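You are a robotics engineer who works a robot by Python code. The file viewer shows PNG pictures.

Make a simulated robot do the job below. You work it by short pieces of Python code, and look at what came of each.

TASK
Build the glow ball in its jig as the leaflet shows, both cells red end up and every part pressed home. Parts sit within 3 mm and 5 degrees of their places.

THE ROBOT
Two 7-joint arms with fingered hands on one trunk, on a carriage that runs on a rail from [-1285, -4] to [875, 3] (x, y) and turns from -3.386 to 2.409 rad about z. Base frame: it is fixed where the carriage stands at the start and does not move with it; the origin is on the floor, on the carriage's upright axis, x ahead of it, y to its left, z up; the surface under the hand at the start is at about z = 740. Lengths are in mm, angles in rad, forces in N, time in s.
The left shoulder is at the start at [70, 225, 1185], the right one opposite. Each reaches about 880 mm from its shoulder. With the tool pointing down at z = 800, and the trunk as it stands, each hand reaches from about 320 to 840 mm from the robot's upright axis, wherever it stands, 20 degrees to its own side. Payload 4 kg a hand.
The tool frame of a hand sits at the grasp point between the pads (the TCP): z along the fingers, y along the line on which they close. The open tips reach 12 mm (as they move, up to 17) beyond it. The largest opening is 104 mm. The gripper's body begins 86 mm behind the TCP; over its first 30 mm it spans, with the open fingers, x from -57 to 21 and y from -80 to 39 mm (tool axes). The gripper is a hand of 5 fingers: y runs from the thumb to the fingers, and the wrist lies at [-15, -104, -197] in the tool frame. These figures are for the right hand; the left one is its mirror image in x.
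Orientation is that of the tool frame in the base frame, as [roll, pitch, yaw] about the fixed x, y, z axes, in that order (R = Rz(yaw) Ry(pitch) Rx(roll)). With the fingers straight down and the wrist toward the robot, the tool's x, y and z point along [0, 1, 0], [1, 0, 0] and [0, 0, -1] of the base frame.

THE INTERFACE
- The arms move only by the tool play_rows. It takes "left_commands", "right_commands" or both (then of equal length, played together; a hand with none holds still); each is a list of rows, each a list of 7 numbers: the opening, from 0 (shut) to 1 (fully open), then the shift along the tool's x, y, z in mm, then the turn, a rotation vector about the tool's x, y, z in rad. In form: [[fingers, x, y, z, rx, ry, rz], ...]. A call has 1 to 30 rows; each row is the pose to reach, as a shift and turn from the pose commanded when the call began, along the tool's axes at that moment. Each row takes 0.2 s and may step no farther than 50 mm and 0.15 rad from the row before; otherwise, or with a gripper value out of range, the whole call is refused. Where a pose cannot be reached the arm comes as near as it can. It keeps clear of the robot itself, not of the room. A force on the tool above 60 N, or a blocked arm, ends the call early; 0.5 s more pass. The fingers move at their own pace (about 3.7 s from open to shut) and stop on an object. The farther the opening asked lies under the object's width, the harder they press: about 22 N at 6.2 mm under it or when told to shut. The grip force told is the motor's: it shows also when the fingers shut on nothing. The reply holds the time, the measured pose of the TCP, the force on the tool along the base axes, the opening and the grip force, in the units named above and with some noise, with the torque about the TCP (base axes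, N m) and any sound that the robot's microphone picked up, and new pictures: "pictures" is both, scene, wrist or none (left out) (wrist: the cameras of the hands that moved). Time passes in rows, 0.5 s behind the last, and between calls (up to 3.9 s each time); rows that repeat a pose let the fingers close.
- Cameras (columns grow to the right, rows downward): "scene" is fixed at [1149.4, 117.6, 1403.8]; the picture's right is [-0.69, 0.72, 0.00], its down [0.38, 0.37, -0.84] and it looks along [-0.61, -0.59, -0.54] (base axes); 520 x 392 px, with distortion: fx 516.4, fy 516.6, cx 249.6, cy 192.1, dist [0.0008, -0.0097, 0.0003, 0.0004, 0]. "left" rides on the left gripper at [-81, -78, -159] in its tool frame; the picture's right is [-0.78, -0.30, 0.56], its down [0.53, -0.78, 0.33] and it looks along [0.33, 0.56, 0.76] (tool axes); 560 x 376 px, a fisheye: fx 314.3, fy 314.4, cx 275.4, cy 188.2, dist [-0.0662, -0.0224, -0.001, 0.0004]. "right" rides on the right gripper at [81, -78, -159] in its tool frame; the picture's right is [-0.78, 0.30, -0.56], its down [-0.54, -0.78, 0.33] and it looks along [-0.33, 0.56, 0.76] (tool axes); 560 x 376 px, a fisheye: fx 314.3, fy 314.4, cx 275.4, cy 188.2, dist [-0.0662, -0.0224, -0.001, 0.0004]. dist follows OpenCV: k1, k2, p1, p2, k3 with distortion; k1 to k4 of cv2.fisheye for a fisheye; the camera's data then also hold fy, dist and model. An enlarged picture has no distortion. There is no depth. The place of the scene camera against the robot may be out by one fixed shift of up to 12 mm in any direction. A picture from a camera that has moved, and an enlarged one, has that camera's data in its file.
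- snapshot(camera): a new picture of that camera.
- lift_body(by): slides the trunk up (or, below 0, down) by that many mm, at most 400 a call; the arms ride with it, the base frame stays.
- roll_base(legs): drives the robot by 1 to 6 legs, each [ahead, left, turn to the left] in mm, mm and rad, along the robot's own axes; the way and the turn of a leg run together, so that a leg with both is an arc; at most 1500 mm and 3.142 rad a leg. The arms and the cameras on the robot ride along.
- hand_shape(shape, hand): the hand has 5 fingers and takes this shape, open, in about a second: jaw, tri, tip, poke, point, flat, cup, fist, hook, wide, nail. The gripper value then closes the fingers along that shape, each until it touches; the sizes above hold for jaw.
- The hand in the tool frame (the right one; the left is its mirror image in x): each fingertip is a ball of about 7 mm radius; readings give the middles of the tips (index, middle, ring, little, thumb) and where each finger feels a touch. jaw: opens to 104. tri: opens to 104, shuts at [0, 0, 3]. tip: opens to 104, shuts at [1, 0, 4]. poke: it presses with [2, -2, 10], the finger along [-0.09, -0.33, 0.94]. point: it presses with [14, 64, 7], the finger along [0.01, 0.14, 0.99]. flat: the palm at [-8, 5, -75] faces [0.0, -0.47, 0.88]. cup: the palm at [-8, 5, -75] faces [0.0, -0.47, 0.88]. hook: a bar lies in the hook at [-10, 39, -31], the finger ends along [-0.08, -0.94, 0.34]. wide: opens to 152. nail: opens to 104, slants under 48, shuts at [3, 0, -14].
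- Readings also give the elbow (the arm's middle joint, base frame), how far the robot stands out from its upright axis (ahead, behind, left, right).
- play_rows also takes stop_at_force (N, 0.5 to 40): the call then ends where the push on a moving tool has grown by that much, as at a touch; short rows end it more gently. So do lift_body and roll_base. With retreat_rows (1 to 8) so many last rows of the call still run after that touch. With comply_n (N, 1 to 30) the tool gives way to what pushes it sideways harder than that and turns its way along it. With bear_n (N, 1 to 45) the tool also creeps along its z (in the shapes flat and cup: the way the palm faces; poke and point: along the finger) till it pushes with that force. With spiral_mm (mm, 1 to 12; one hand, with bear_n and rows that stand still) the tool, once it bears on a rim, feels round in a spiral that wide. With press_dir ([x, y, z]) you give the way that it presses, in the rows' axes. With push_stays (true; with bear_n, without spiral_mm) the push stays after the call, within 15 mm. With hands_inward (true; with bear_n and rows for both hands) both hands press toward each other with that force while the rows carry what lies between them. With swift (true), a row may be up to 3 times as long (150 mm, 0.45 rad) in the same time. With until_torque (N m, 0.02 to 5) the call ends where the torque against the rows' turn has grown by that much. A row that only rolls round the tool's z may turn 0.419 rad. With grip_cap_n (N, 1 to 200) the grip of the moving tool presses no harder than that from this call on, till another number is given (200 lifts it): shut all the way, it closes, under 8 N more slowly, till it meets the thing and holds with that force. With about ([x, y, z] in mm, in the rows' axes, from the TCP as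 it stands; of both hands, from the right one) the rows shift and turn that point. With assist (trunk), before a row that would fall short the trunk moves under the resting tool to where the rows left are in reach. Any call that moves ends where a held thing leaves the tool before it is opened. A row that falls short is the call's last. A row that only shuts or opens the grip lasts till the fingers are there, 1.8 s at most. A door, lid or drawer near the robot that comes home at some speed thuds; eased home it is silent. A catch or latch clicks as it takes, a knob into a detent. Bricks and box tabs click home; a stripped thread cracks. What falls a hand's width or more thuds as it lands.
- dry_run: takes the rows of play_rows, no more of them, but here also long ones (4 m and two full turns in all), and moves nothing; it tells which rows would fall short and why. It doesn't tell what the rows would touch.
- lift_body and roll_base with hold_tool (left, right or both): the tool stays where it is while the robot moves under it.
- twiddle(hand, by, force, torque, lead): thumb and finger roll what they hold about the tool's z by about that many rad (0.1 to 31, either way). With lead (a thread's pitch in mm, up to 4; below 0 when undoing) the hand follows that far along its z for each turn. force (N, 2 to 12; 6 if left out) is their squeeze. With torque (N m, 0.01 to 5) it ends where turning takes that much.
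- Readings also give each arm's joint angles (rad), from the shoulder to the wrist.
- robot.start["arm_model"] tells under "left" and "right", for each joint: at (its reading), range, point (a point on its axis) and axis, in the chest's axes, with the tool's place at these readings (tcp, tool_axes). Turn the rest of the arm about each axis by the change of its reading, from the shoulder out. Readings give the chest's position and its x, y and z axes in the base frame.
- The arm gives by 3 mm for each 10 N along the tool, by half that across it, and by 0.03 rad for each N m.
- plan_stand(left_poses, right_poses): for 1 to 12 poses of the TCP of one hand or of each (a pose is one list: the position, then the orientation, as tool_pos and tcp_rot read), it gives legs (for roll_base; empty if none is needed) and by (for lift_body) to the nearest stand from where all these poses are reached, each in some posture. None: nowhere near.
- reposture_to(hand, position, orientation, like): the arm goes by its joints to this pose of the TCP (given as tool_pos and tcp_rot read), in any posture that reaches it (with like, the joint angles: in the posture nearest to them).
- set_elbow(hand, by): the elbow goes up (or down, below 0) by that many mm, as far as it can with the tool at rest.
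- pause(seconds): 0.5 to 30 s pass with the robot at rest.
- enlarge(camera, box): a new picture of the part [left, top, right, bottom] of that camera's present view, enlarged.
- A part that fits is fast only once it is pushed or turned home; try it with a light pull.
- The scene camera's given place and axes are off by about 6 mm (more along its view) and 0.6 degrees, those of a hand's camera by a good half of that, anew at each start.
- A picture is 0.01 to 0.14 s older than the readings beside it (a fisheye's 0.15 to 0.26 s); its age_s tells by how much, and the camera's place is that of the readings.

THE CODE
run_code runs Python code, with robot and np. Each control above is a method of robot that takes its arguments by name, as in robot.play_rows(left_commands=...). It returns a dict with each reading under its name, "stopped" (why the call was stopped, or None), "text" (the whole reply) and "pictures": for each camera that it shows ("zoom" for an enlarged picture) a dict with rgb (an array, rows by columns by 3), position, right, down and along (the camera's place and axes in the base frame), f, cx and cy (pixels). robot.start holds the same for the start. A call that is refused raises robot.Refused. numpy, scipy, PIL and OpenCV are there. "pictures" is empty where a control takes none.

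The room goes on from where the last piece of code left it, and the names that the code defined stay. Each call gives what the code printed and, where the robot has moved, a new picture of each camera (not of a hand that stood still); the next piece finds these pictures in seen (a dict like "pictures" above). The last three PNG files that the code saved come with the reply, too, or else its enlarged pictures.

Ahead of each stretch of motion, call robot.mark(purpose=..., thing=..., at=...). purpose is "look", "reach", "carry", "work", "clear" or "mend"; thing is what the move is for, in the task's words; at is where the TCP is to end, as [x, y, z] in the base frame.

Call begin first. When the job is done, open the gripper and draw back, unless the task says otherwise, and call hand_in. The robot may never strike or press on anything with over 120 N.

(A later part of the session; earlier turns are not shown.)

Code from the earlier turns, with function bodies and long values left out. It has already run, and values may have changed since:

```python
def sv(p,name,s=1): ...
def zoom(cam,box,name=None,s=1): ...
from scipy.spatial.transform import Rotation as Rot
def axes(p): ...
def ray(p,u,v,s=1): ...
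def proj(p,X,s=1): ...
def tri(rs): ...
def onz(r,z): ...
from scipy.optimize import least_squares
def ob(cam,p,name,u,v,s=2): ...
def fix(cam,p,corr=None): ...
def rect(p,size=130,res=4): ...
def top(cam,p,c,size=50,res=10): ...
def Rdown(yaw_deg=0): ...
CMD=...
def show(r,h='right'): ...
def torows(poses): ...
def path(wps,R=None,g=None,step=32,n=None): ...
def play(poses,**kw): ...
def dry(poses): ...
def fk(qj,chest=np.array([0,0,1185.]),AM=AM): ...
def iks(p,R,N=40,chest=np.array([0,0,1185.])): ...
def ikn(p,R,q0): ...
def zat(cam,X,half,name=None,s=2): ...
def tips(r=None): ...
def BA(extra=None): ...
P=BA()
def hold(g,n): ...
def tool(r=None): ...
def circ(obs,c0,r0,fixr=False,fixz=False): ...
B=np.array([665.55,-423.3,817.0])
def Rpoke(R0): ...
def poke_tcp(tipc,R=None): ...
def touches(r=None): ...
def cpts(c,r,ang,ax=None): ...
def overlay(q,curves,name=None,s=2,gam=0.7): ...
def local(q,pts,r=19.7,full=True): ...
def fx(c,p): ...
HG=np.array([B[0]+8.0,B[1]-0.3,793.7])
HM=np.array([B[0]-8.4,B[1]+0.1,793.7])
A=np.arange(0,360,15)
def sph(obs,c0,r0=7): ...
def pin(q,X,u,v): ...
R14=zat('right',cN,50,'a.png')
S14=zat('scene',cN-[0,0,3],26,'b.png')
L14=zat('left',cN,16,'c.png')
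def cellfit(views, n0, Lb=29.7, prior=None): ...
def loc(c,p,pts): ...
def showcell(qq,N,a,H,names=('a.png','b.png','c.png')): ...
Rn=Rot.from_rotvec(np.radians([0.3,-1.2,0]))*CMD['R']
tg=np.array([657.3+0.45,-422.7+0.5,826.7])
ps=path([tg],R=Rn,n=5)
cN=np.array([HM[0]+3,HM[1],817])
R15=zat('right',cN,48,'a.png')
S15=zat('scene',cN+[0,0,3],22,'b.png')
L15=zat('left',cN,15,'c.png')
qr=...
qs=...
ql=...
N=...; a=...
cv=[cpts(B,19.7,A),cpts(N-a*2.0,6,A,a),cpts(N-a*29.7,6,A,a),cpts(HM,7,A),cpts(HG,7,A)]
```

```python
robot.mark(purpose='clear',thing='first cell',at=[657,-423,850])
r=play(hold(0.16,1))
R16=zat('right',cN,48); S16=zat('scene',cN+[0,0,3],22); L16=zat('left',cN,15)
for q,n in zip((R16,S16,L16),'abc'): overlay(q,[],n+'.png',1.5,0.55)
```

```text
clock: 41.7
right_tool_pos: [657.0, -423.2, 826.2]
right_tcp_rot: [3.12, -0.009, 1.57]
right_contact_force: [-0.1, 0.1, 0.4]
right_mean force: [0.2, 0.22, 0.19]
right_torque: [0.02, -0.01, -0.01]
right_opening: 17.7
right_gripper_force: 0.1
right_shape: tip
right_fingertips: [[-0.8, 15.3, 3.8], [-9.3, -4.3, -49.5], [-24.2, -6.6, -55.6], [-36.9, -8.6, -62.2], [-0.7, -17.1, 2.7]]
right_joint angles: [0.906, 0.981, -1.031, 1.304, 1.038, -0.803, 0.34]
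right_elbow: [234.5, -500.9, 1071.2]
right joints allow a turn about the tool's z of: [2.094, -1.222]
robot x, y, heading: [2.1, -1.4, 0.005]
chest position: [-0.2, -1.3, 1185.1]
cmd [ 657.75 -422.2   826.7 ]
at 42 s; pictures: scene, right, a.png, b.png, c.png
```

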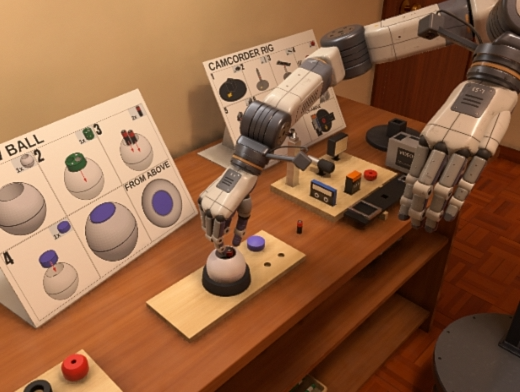

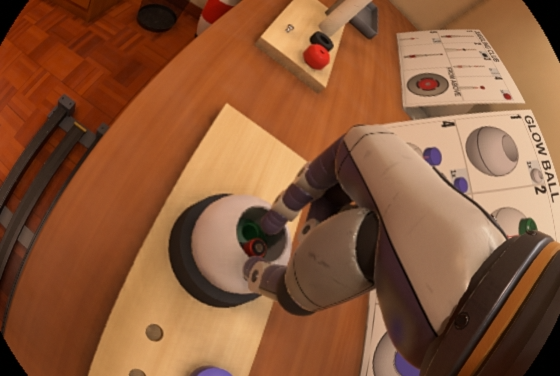

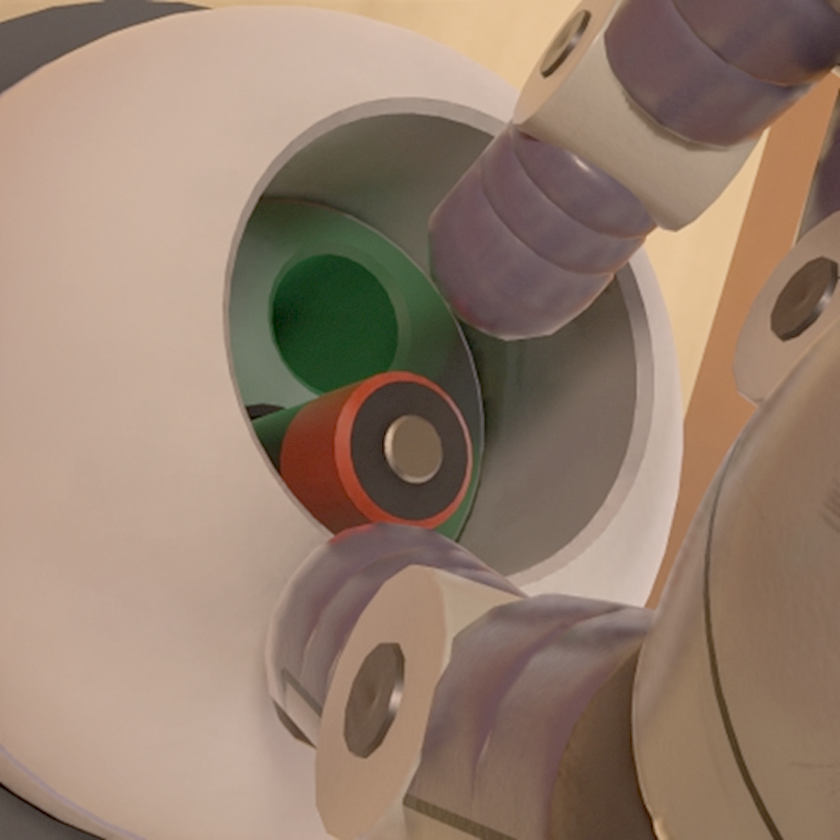

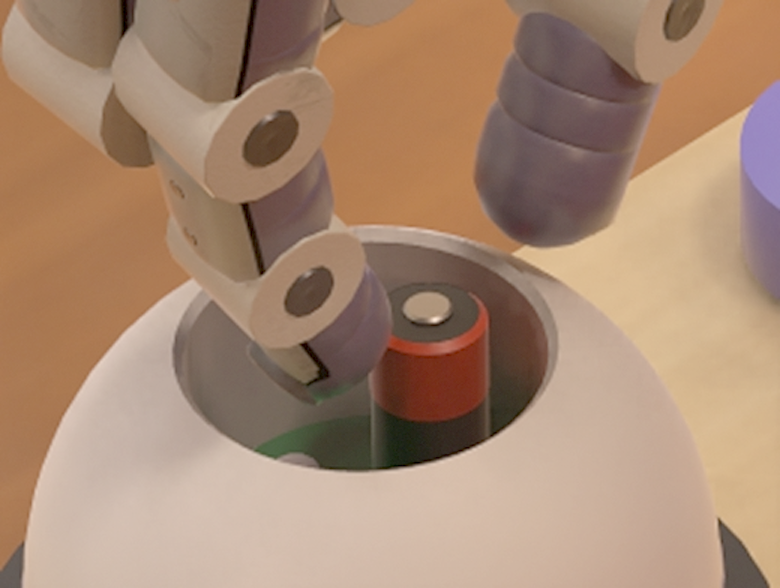

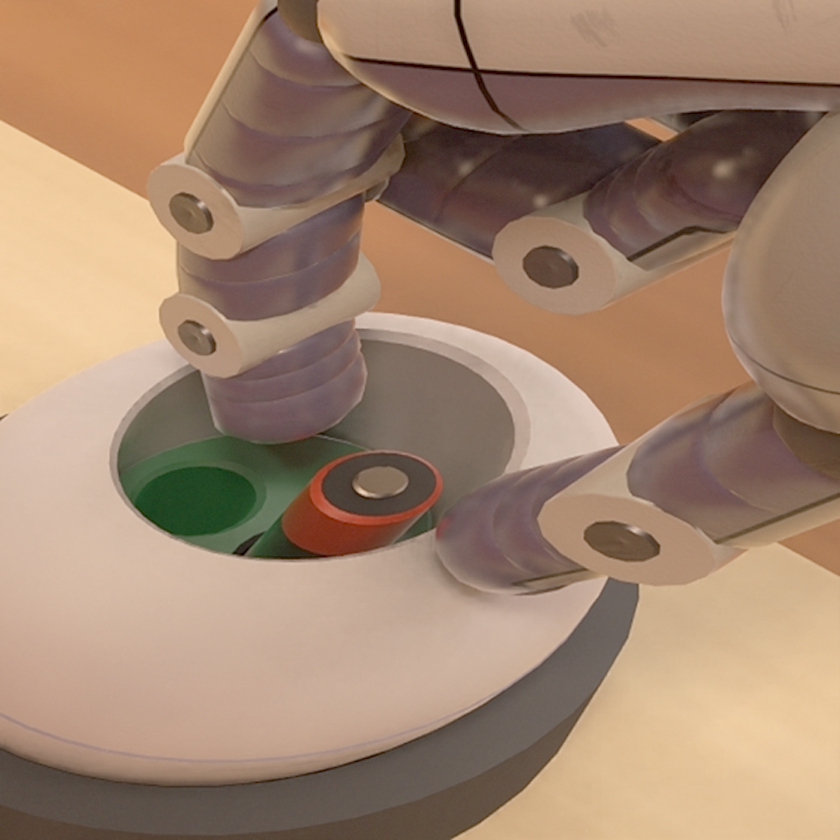

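```python
def same(q,p):
    qq=dict(p)
    for k in ('position','right','down','along'): qq[k]=q[k]
    return qq
print(tri([ray(same(qr,R16),415,448,1.5),ray(same(qs,S16),427,306,1.5),ray(same(ql,L16),381,481,1.5)]))
RP=Rpoke(Rdown(0)); PT=np.array([2.3,-0.3,2.4])
r=play(path([CMD['p']+[0,0,12],poke_tcp([HM[0],HM[1],845])],R=RP,n=6))
robot.mark(purpose='work',thing='first cell (press home)',at=poke_tcp([HM[0],HM[1],807]).tolist())
r=robot.hand_shape(shape='poke',hand='right'); CMD['g']=0.0
r=play(path([poke_tcp([HM[0],HM[1],826])],n=4))
print(tips()[0])
S17=zat('scene',cN+[0,0,3],26);R17=zat('right',cN,55); L17=zat('left',cN,16)
for q,n in zip((R17,S17,L17),'abc'): overlay(q,[],n+'.png',1.5,0.6)
```

```text
(array([ 656.4, -423.9,  816.7]), [0.5, 0.1, 0.6])
clock: 43.4
right_tool_pos: [655.3, -427.0, 847.2]
right_tcp_rot: [2.805, -0.089, 1.586]
right_contact_force: [-0.4, 0.0, 1.1]
right_torque: [0.02, 0.0, 0.0]
right_opening: 17.7
right_gripper_force: 0.2
right_shape: tip
right_fingertips: [[-0.8, 15.3, 3.8], [-8.6, -4.4, -47.2], [-23.9, -7.2, -55.2], [-36.9, -8.6, -62.2], [-0.7, -17.1, 2.7]]
right_joint angles: [0.691, 1.107, -0.918, 1.468, 0.827, -0.428, 0.585]
right_elbow: [185.1, -524.3, 1062.5]
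right joints allow a turn about the tool's z of: [3.142, 0.0]
robot x, y, heading: [2.1, -1.4, 0.005]
chest position: [-0.1, -1.3, 1185.1]
cmd [ 656.68 -425.71  847.15]
clock: 46.4
right_tool_pos: [656.4, -426.8, 827.9]
right_tcp_rot: [2.805, -0.086, 1.586]
right_contact_force: [-0.9, -0.3, 0.0]
right_torque: [0.0, 0.02, 0.02]
right_opening: 0.0
right_gripper_force: 0.0
right_shape: poke
right_fingertips: [[1.7, 0.9, 3.4], [-9.1, -4.2, -46.6], [-24.9, -6.7, -55.8], [-37.7, -9.3, -61.0], [5.4, -2.7, -41.0]]
right_joint angles: [0.67, 1.08, -0.922, 1.428, 0.81, -0.393, 0.581]
right_elbow: [189.5, -518.5, 1057.5]
right joints allow a turn about the tool's z of: [2.967, 0.0]
robot x, y, heading: [2.1, -1.4, 0.005]
chest position: [-0.2, -1.3, 1185.1]
cmd [ 656.68 -425.71  828.15]
[ 658.34 -424.83  825.14]
at 46 s; pictures: scene, right, a.png, b.png, c.png
```

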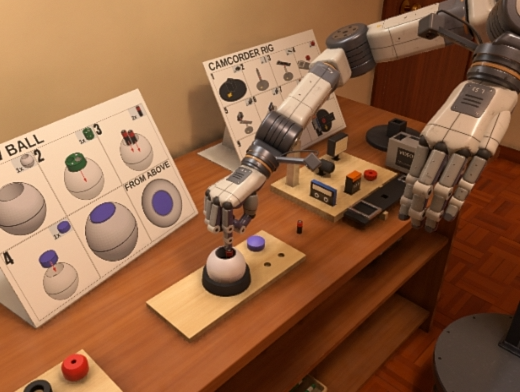

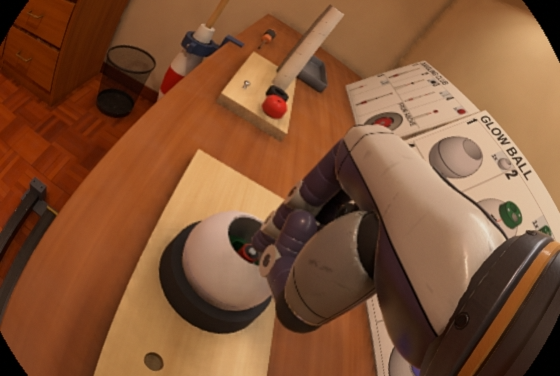

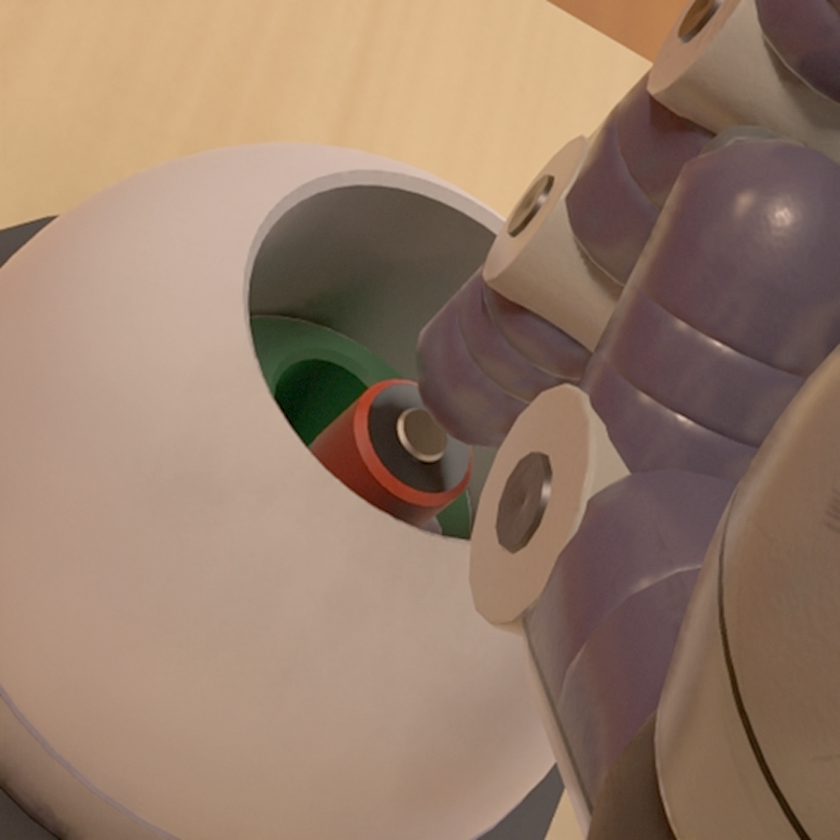

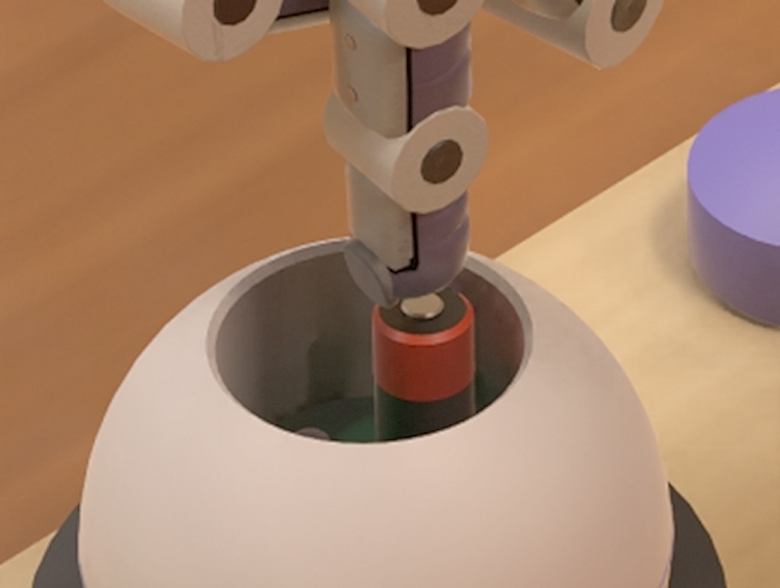

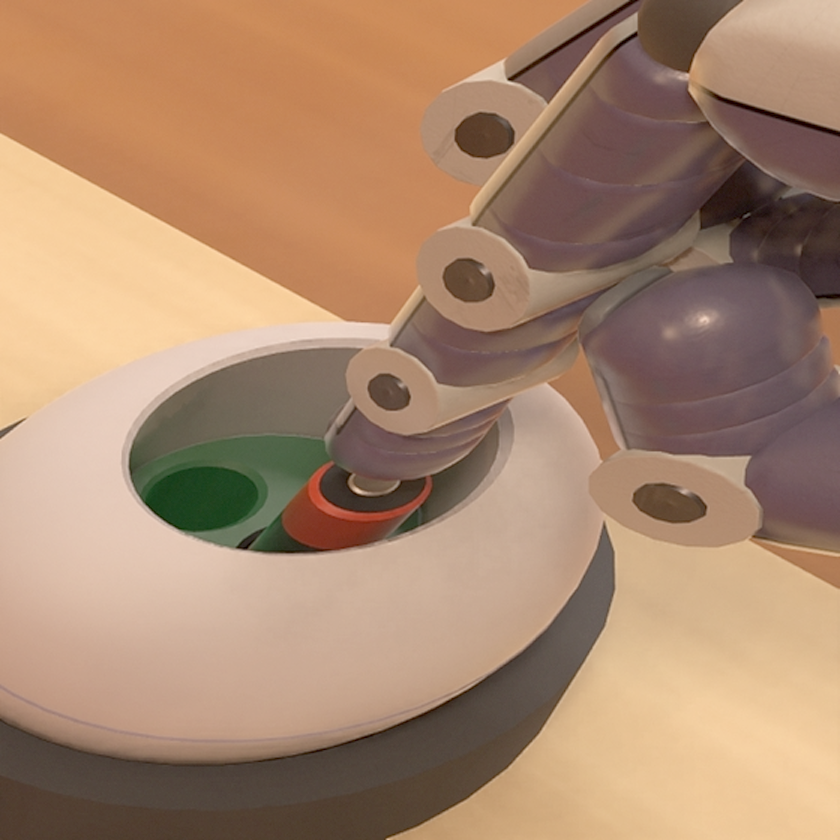

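```python
p=CMD['p']+[-1.2,0.9,0]
ps=[(0,p-[0,0,d],RP) for d in np.arange(1.5,25,2.0)]
r=play(ps,stop_at_force=12)
print(tips()[0],touches())
S18=zat('scene',cN+[0,0,3],26);R18=zat('right',cN,55); L18=zat('left',cN,16)
for q,n in zip((R18,S18,L18),'abc'): overlay(q,[],n+'.png',1.5,0.6)
```

```text
clock: 49.1
right_tool_pos: [655.7, -426.0, 808.8]
right_tcp_rot: [2.799, -0.089, 1.587]
right_contact_force: [0.8, 0.0, 5.4]
right_torque: [0.02, -0.01, 0.01]
right_opening: 0.0
right_gripper_force: 0.2
right_shape: poke
right_fingertips: [[3.7, -1.0, 2.5], [-9.1, -4.2, -46.6], [-24.9, -6.7, -55.8], [-37.7, -9.3, -61.0], [5.4, -2.7, -41.0]]
right_touch: [[1.6, -1.9, 7.9], -, -, -, -]
right_joint angles: [0.641, 1.049, -0.916, 1.388, 0.778, -0.354, 0.588]
right_elbow: [187.2, -511.3, 1048.1]
right joints allow a turn about the tool's z of: [2.967, 0.0]
robot x, y, heading: [2.1, -1.4, 0.005]
chest position: [-0.8, 1.5, 1183.9]
heard: snap
cmd [ 655.48 -424.81  804.65]
[ 655.53 -422.08  806.45] [array([ 656.53, -423.67,  800.9 ])]
at 49 s; pictures: scene, right, a.png, b.png, c.png
```

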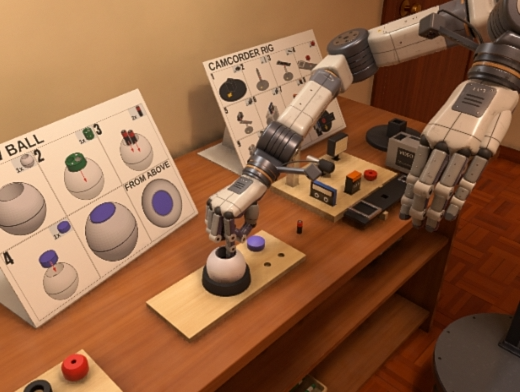

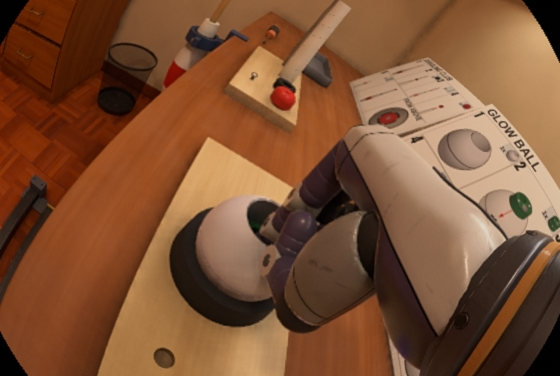

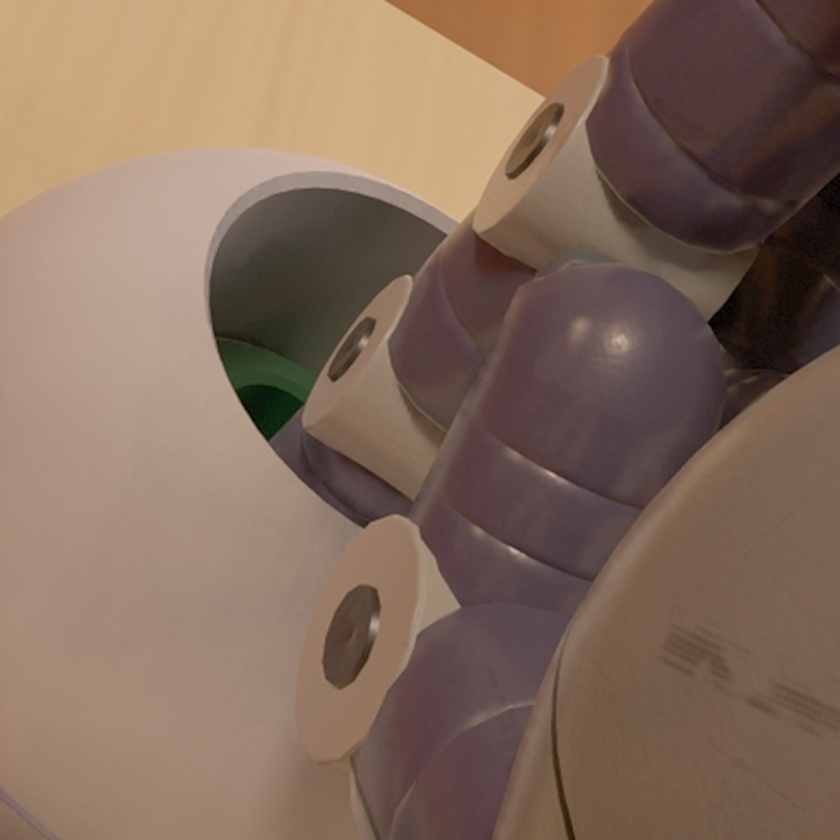

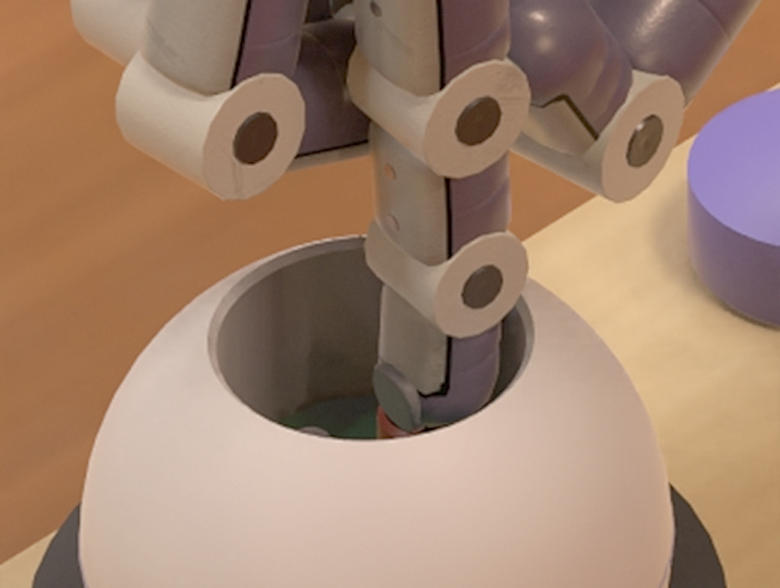

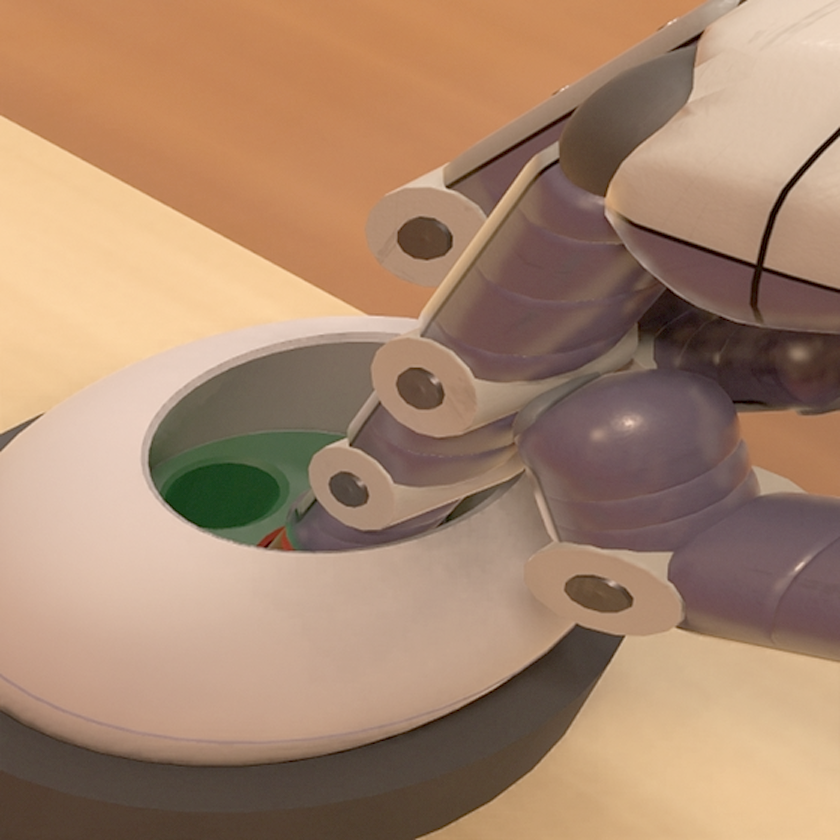

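```python
RT=Rot.from_rotvec(np.radians([0,-8,0]))*Rdown(0)
robot.mark(purpose='clear',thing='first cell',at=[650,-428,852])
r=play(path([CMD['p']+[0,0,30],[650,-428,852]],R=RT,n=6))
robot.mark(purpose='reach',thing='second cell',at=[445,-431,771])
r=robot.hand_shape(shape='tip',hand='right'); show(r); CMD['g']=1.0
R19=zat('right',B,45); S19=zat('scene',B,22); L19=zat('left',B,15)
for q,n in zip((R19,S19,L19),'abc'): overlay(q,[],n+'.png',2,0.7)
```

```text
clock: 50.7
right_tool_pos: [649.1, -428.6, 852.5]
right_tcp_rot: [3.001, -0.003, 1.571]
right_contact_force: [-0.6, -0.2, 0.0]
right_torque: [0.02, 0.04, -0.03]
right_opening: 0.0
right_gripper_force: 0.0
right_shape: poke
right_fingertips: [[1.4, 0.8, 2.9], [-9.1, -4.2, -46.6], [-24.9, -6.7, -55.8], [-37.7, -9.3, -61.0], [5.4, -2.7, -41.0]]
right_joint angles: [0.859, 1.08, -1.012, 1.443, 0.956, -0.703, 0.454]
right_elbow: [210.3, -518.3, 1078.4]
right joints allow a turn about the tool's z of: [2.618, -1.571]
robot x, y, heading: [2.1, -1.4, 0.005]
chest position: [-0.3, 0.1, 1185.6]
cmd [ 650. -428.  852.]
clock: 51.6
right_tool_pos: [649.3, -428.2, 852.2]
right_tcp_rot: [3.001, -0.003, 1.571]
right_contact_force: [0.2, -0.5, 0.1]
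right_torque: [-0.01, 0.01, -0.01]
right_opening: 95.5
right_gripper_force: 0.1
right_shape: tip
right_fingertips: [[0.2, 55.3, 3.6], [-9.1, -4.2, -46.6], [-24.9, -6.7, -55.8], [-37.6, -8.3, -60.5], [1.3, -54.4, 2.3]]
right_joint angles: [0.859, 1.08, -1.012, 1.443, 0.955, -0.703, 0.454]
right_elbow: [211.6, -515.9, 1079.9]
robot x, y, heading: [2.1, -1.4, 0.005]
chest position: [-0.2, 0.2, 1185.6]
at 52 s; pictures: scene, right, a.png, b.png, c.png
```

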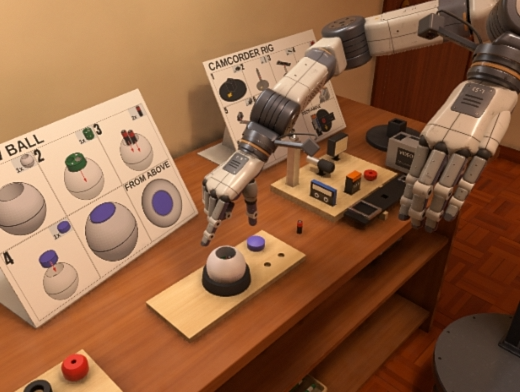

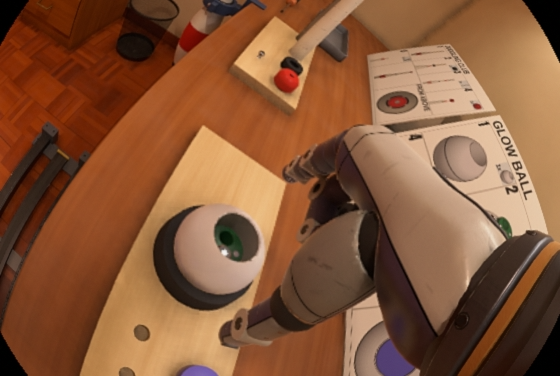

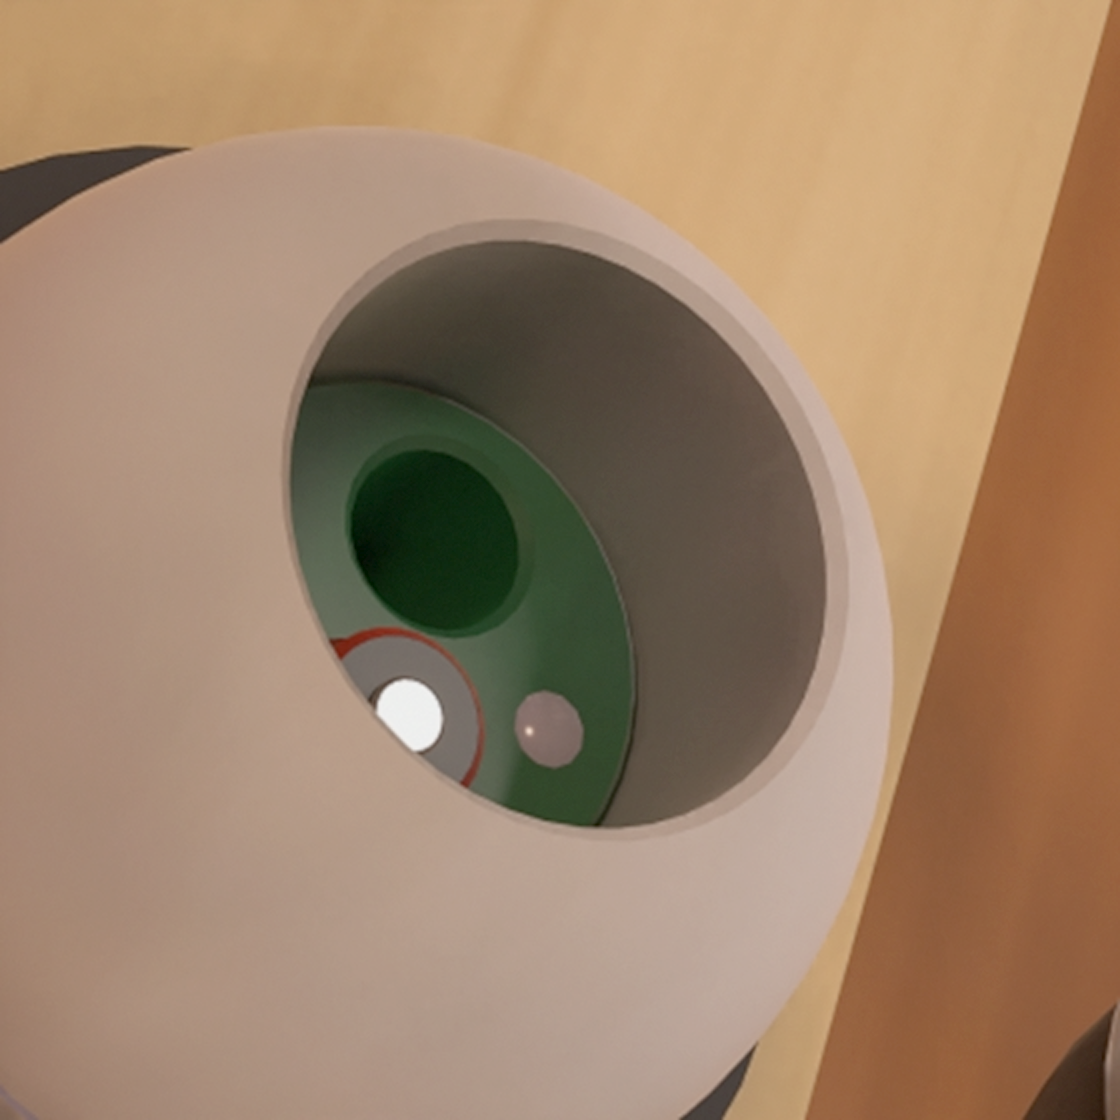

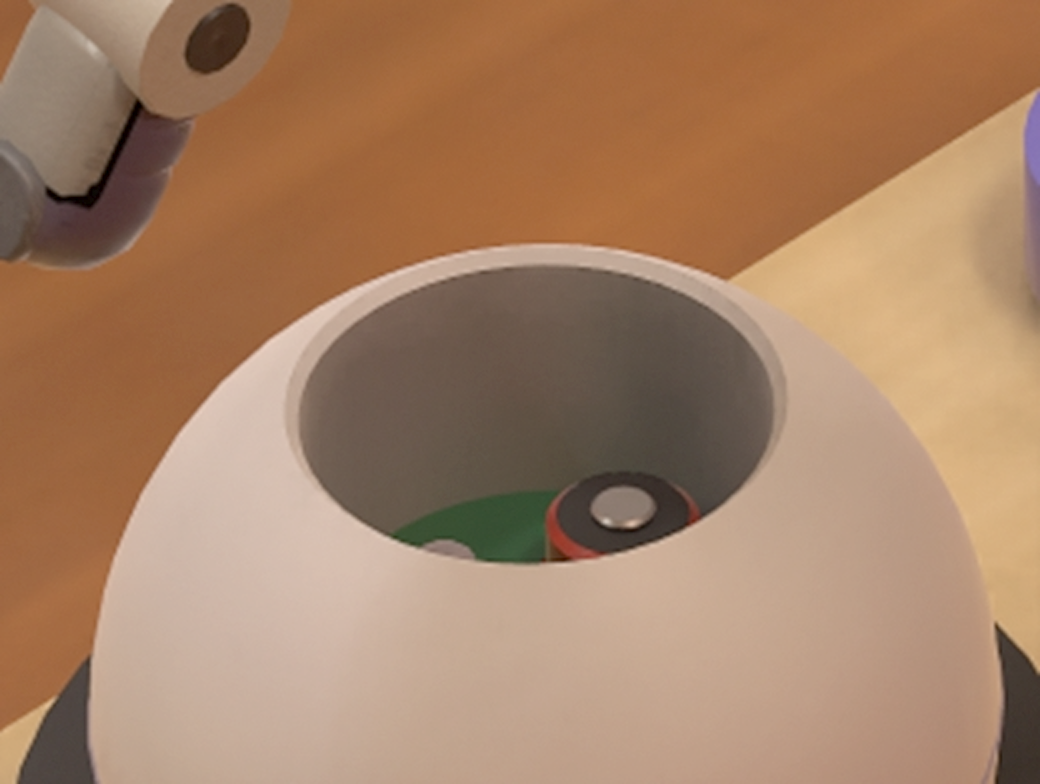

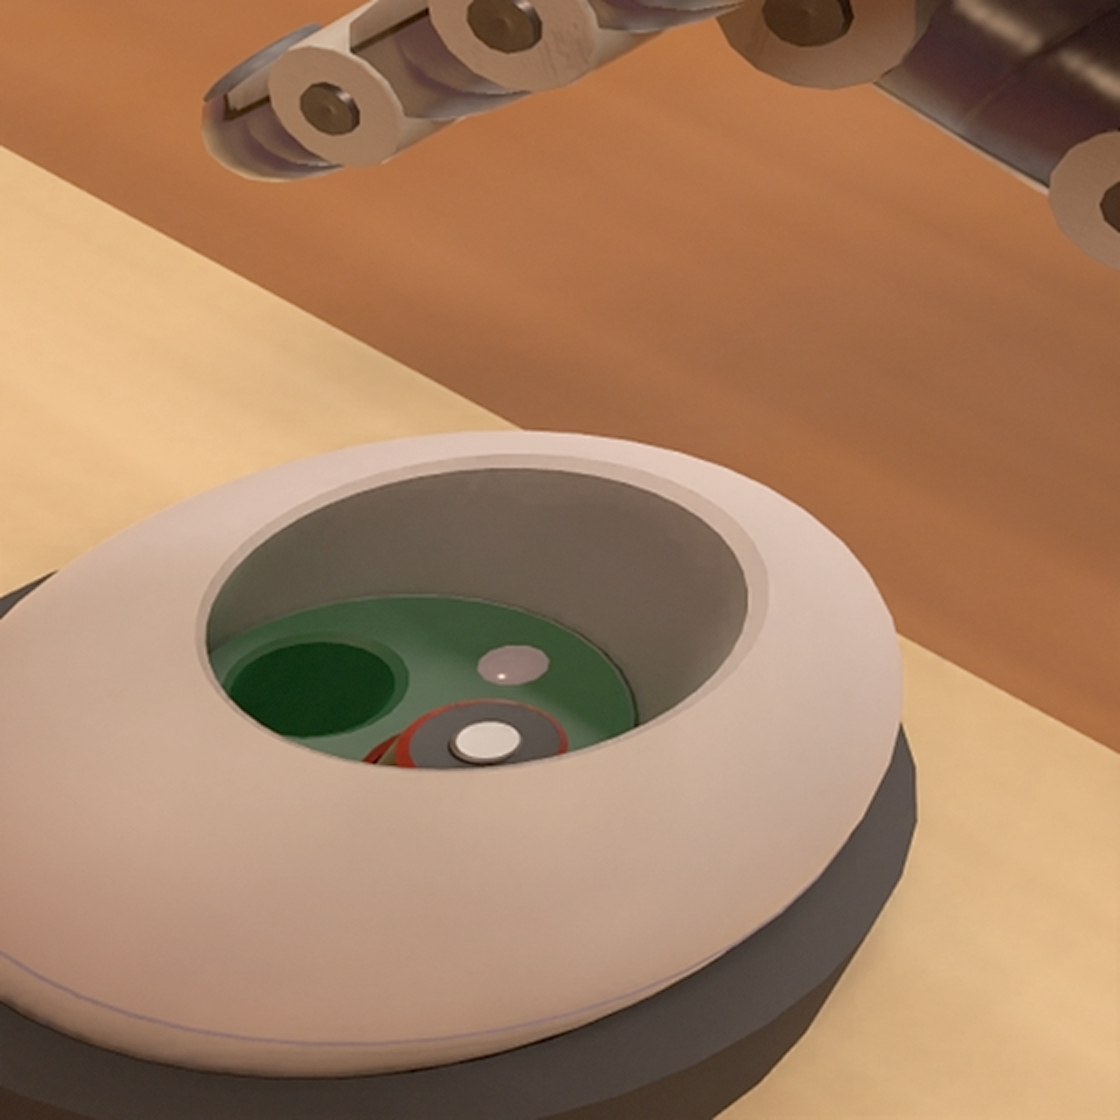

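```python
qr=loc('right',R19,[(282,470),(300,368),(355,283),(430,234),(515,219),(630,243),(745,325),(820,440),(849,580),(830,700),(770,787),(690,830),(610,840),(500,812),(385,725),(310,600)])
qs=loc('scene',S19,[(285,408),(312,338),(380,282),(460,253),(540,245),(630,256),(720,298),(772,352),(787,402),(752,488),(660,543),(530,565),(420,549),(325,495)])
ql=loc('left',L19,[(196,635),(225,565),(330,490),(420,463),(515,454),(640,471),(740,528),(769,592),(725,678),(620,743),(445,771),(330,756),(235,705)])
print('cell1 nub',tri([ray(qr,409,715,2),ray(qs,623,507,2),ray(ql,488,740,2)]))
print('led',tri([ray(qr,549,729,2),ray(ql,513,664.5,2)]),onz(ray(qr,549,729,2),793.9)-B,onz(ray(ql,513,664.5,2),793.9)-B)
print('hg',circ([(qr,[(345,520),(365,460),(425,434),(495,465),(535,550),(515,612),(455,638),(385,608)]),(ql,[(409,678),(380,643),(325,633),(260,648),(390,712),(340,735),(300,738)])],HG,7,False,True),HG)
cB=P['cellB']
ps=path([[560,-430,850],[460,-430.5,815],[444.8,-430.6,790],[444.8,-430.6,776]],g=0.24,n=15)
r=play(ps+ps[-1:])
R20=zat('right',cB-[0,0,6],45,'a.png'); S20=zat('scene',cB,22,'b.png')
print(tips()[[0,4]])
```

```text
right [-0.86  0.34 -0.4 ] 0.17
scene [ 0.01 -0.27 -0.2 ] 0.52
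left [-0.48  0.33  0.57] 0.24
cell1 nub (array([ 656.8, -423.1,  801.5]), [0.0, 0.0, 0.0])
led (array([ 665.4, -435.6,  793.3]), [0.0, 0.0]) [ -0.51 -12.04 -23.1 ] [ -0.39 -11.86 -23.1 ]
hg (array([ 673.68, -423.45,  793.7 ,    7.03]), np.float64(0.19)) [ 673.55 -423.6   793.7 ]
clock: 55.3
right_tool_pos: [443.1, -430.4, 775.4]
right_tcp_rot: [3.001, -0.003, 1.571]
right_contact_force: [0.0, 0.4, -0.4]
right_torque: [-0.01, 0.0, -0.01]
right_opening: 22.3
right_gripper_force: 0.0
right_shape: tip
right_fingertips: [[-0.4, 20.5, 4.2], [-9.1, -4.2, -46.6], [-25.1, -7.0, -54.8], [-35.9, -8.0, -62.4], [-0.2, -20.7, 3.5]]
right_joint angles: [0.342, 1.52, -1.082, 1.963, 0.101, -0.436, 1.457]
right_elbow: [90.7, -562.8, 1153.7]
right joints allow a turn about the tool's z of: [2.443, -0.175]
robot x, y, heading: [2.1, -1.4, 0.005]
chest position: [-0.2, 0.2, 1185.6]
cmd [ 444.8 -430.6  776. ]
[[ 463.99 -430.79  774.11]
 [ 423.09 -430.58  769.03]]
at 55 s; pictures: scene, right, a.png, b.png
```

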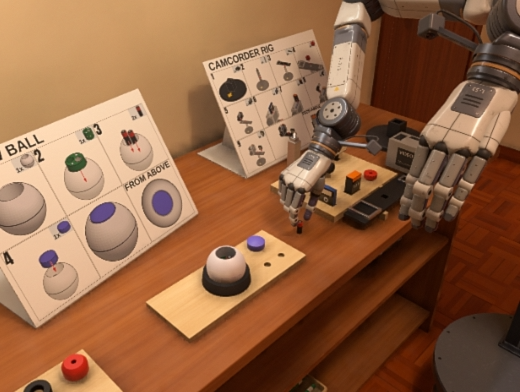

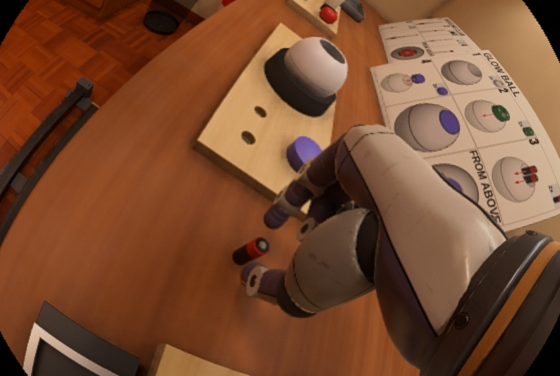

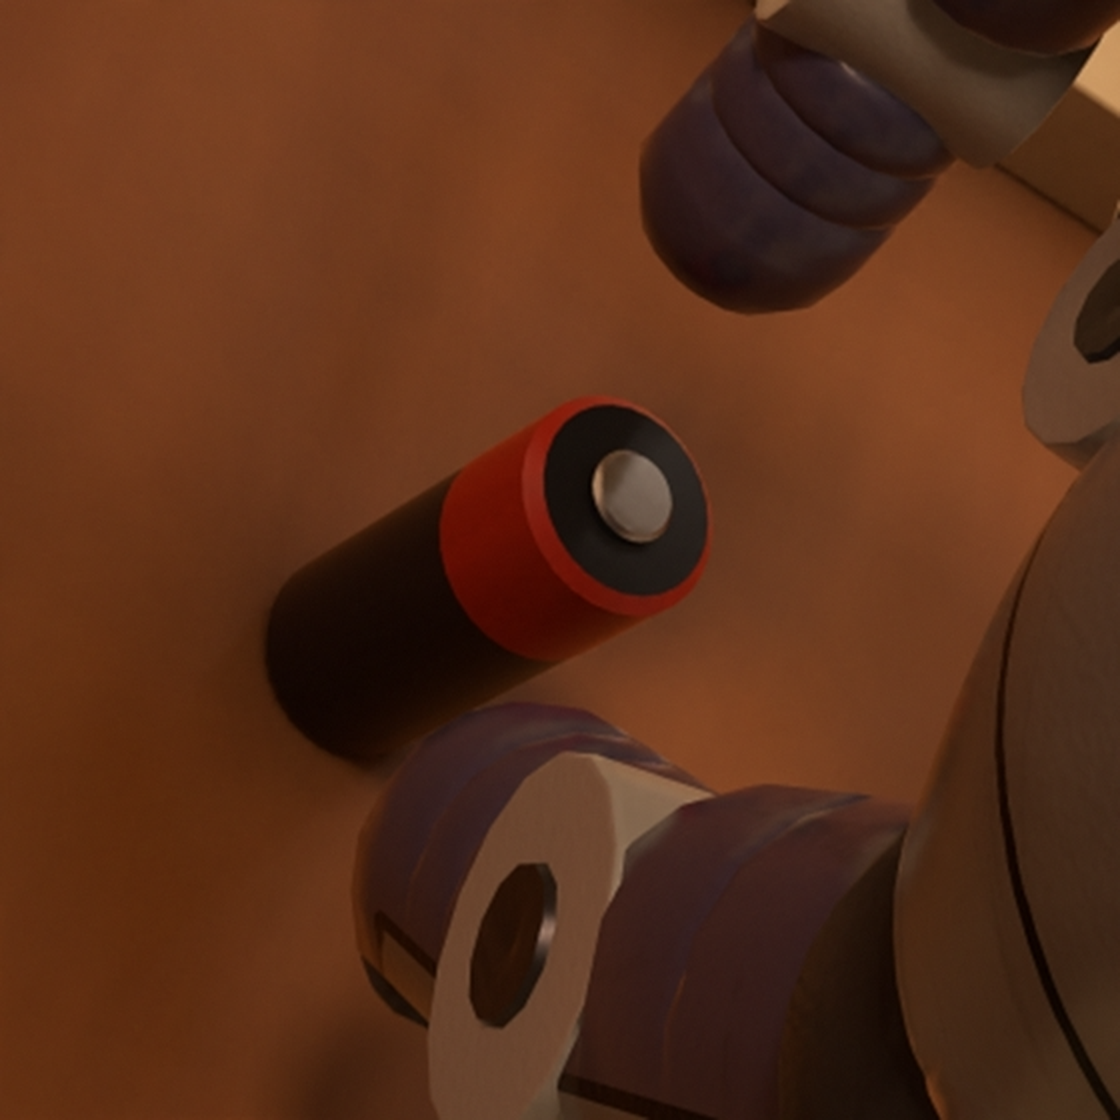

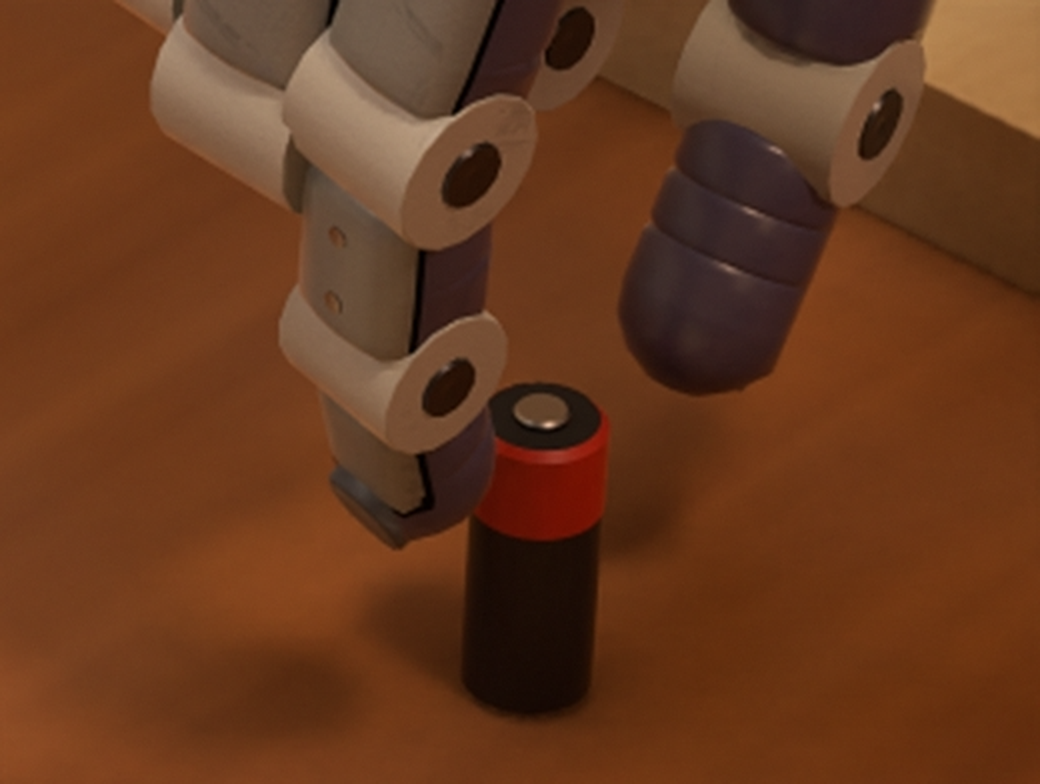

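```python
HG=np.array([673.65,-423.5,793.7])
qs,e1=pin(fix('scene',S20),cB,541,410); qr,e2=pin(fix('right',R20),cB,635,494); print(e1,e2)
T=tips()
i_=sph([(qr,[(640,185),(651,238),(680,280),(718,305),(765,313),(812,302),(848,276)]),(qs,[(490,420),(495,455),(484,497),(455,526),(420,539)])],T[0]);print(i_,T[0])
t_=sph([(qr,[(352,885),(361,838),(422,742),(465,714),(515,702),(560,706)]),(qs,[(618,310),(627,348),(655,381),(697,395),(740,389),(770,372)])],T[4]);print(t_,T[4])
print((i_[0]+t_[0])[:3]/2-cB)
```

```text
[-0.11 -0.32  0.4 ] [-0.13 -0.16 -0.01]
(array([ 464.14, -430.32,  774.93,    7.47]), np.float64(0.44)) [ 463.99 -430.79  774.11]
(array([ 422.82, -430.19,  769.78,    7.99]), np.float64(0.25)) [ 423.09 -430.58  769.03]
[-1.77  0.52  2.74]
at 55 s; pictures: none, as the robot has not moved
```

```python
r=play(path([[444.8,-431.0,770.3]],g=0.18,n=3),grip_cap_n=3)
print(tips()[[0,4]])
if abs(r['right_tool_pos'][2]-770.8)<0.9:
    r=play(hold(0.0,2),grip_cap_n=3)
R21=zat('right',cB-[0,0,6],45,'a.png'); S21=zat('scene',cB,22,'b.png')
print(tips()[[0,4]],touches())
```

```text
clock: 56.2
right_tool_pos: [444.4, -431.0, 770.5]
right_tcp_rot: [3.001, -0.003, 1.571]
right_contact_force: [-0.4, 0.3, 0.2]
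right_torque: [-0.03, 0.02, 0.01]
right_opening: 16.0
right_gripper_force: 0.0
right_shape: tip
right_fingertips: [[0.6, 16.0, 4.4], [-9.1, -4.2, -46.6], [-26.1, -7.3, -56.4], [-36.6, -8.9, -62.1], [0.5, -17.1, 2.2]]
right_joint angles: [0.335, 1.51, -1.084, 1.953, 0.084, -0.435, 1.468]
right_elbow: [91.9, -564.0, 1152.4]
right joints allow a turn about the tool's z of: [2.443, -0.175]
robot x, y, heading: [2.1, -1.4, 0.005]
chest position: [-0.2, 0.2, 1185.6]
cmd [ 444.8 -431.   770.3]
[[ 460.86 -430.39  768.39]
 [ 427.78 -430.49  765.93]]
clock: 57.4
right_tool_pos: [444.4, -430.9, 770.7]
right_tcp_rot: [3.001, -0.003, 1.571]
right_contact_force: [-0.5, -0.4, 0.6]
right_mean force: [-0.05, 0.07, 0.22]
right_torque: [0.03, -0.05, 0.01]
right_opening: 7.7
right_gripper_force: 2.9
right_shape: tip
right_fingertips: [[0.9, 9.7, 3.8], [-9.3, -3.3, -51.2], [-25.1, -7.3, -60.1], [-36.8, -6.9, -65.8], [-0.1, -13.2, 3.3]]
right_touch: [[1.1, 4.2, 4.5], -, -, -, [-0.1, -7.6, 2.9]]
right_joint angles: [0.337, 1.51, -1.084, 1.953, 0.084, -0.435, 1.468]
right_elbow: [91.9, -564.0, 1152.4]
right joints allow a turn about the tool's z of: [2.443, -0.175]
robot x, y, heading: [2.1, -1.4, 0.005]
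chest position: [-0.2, 0.2, 1185.6]
cmd [ 444.8 -431.   770.3]
[[ 454.54 -429.99  768.3 ]
 [ 431.79 -430.99  765.58]] [array([ 449.19, -429.79,  766.84]), array([ 437.28, -430.99,  766.76])]
at 57 s; pictures: scene, right, a.png, b.png
```

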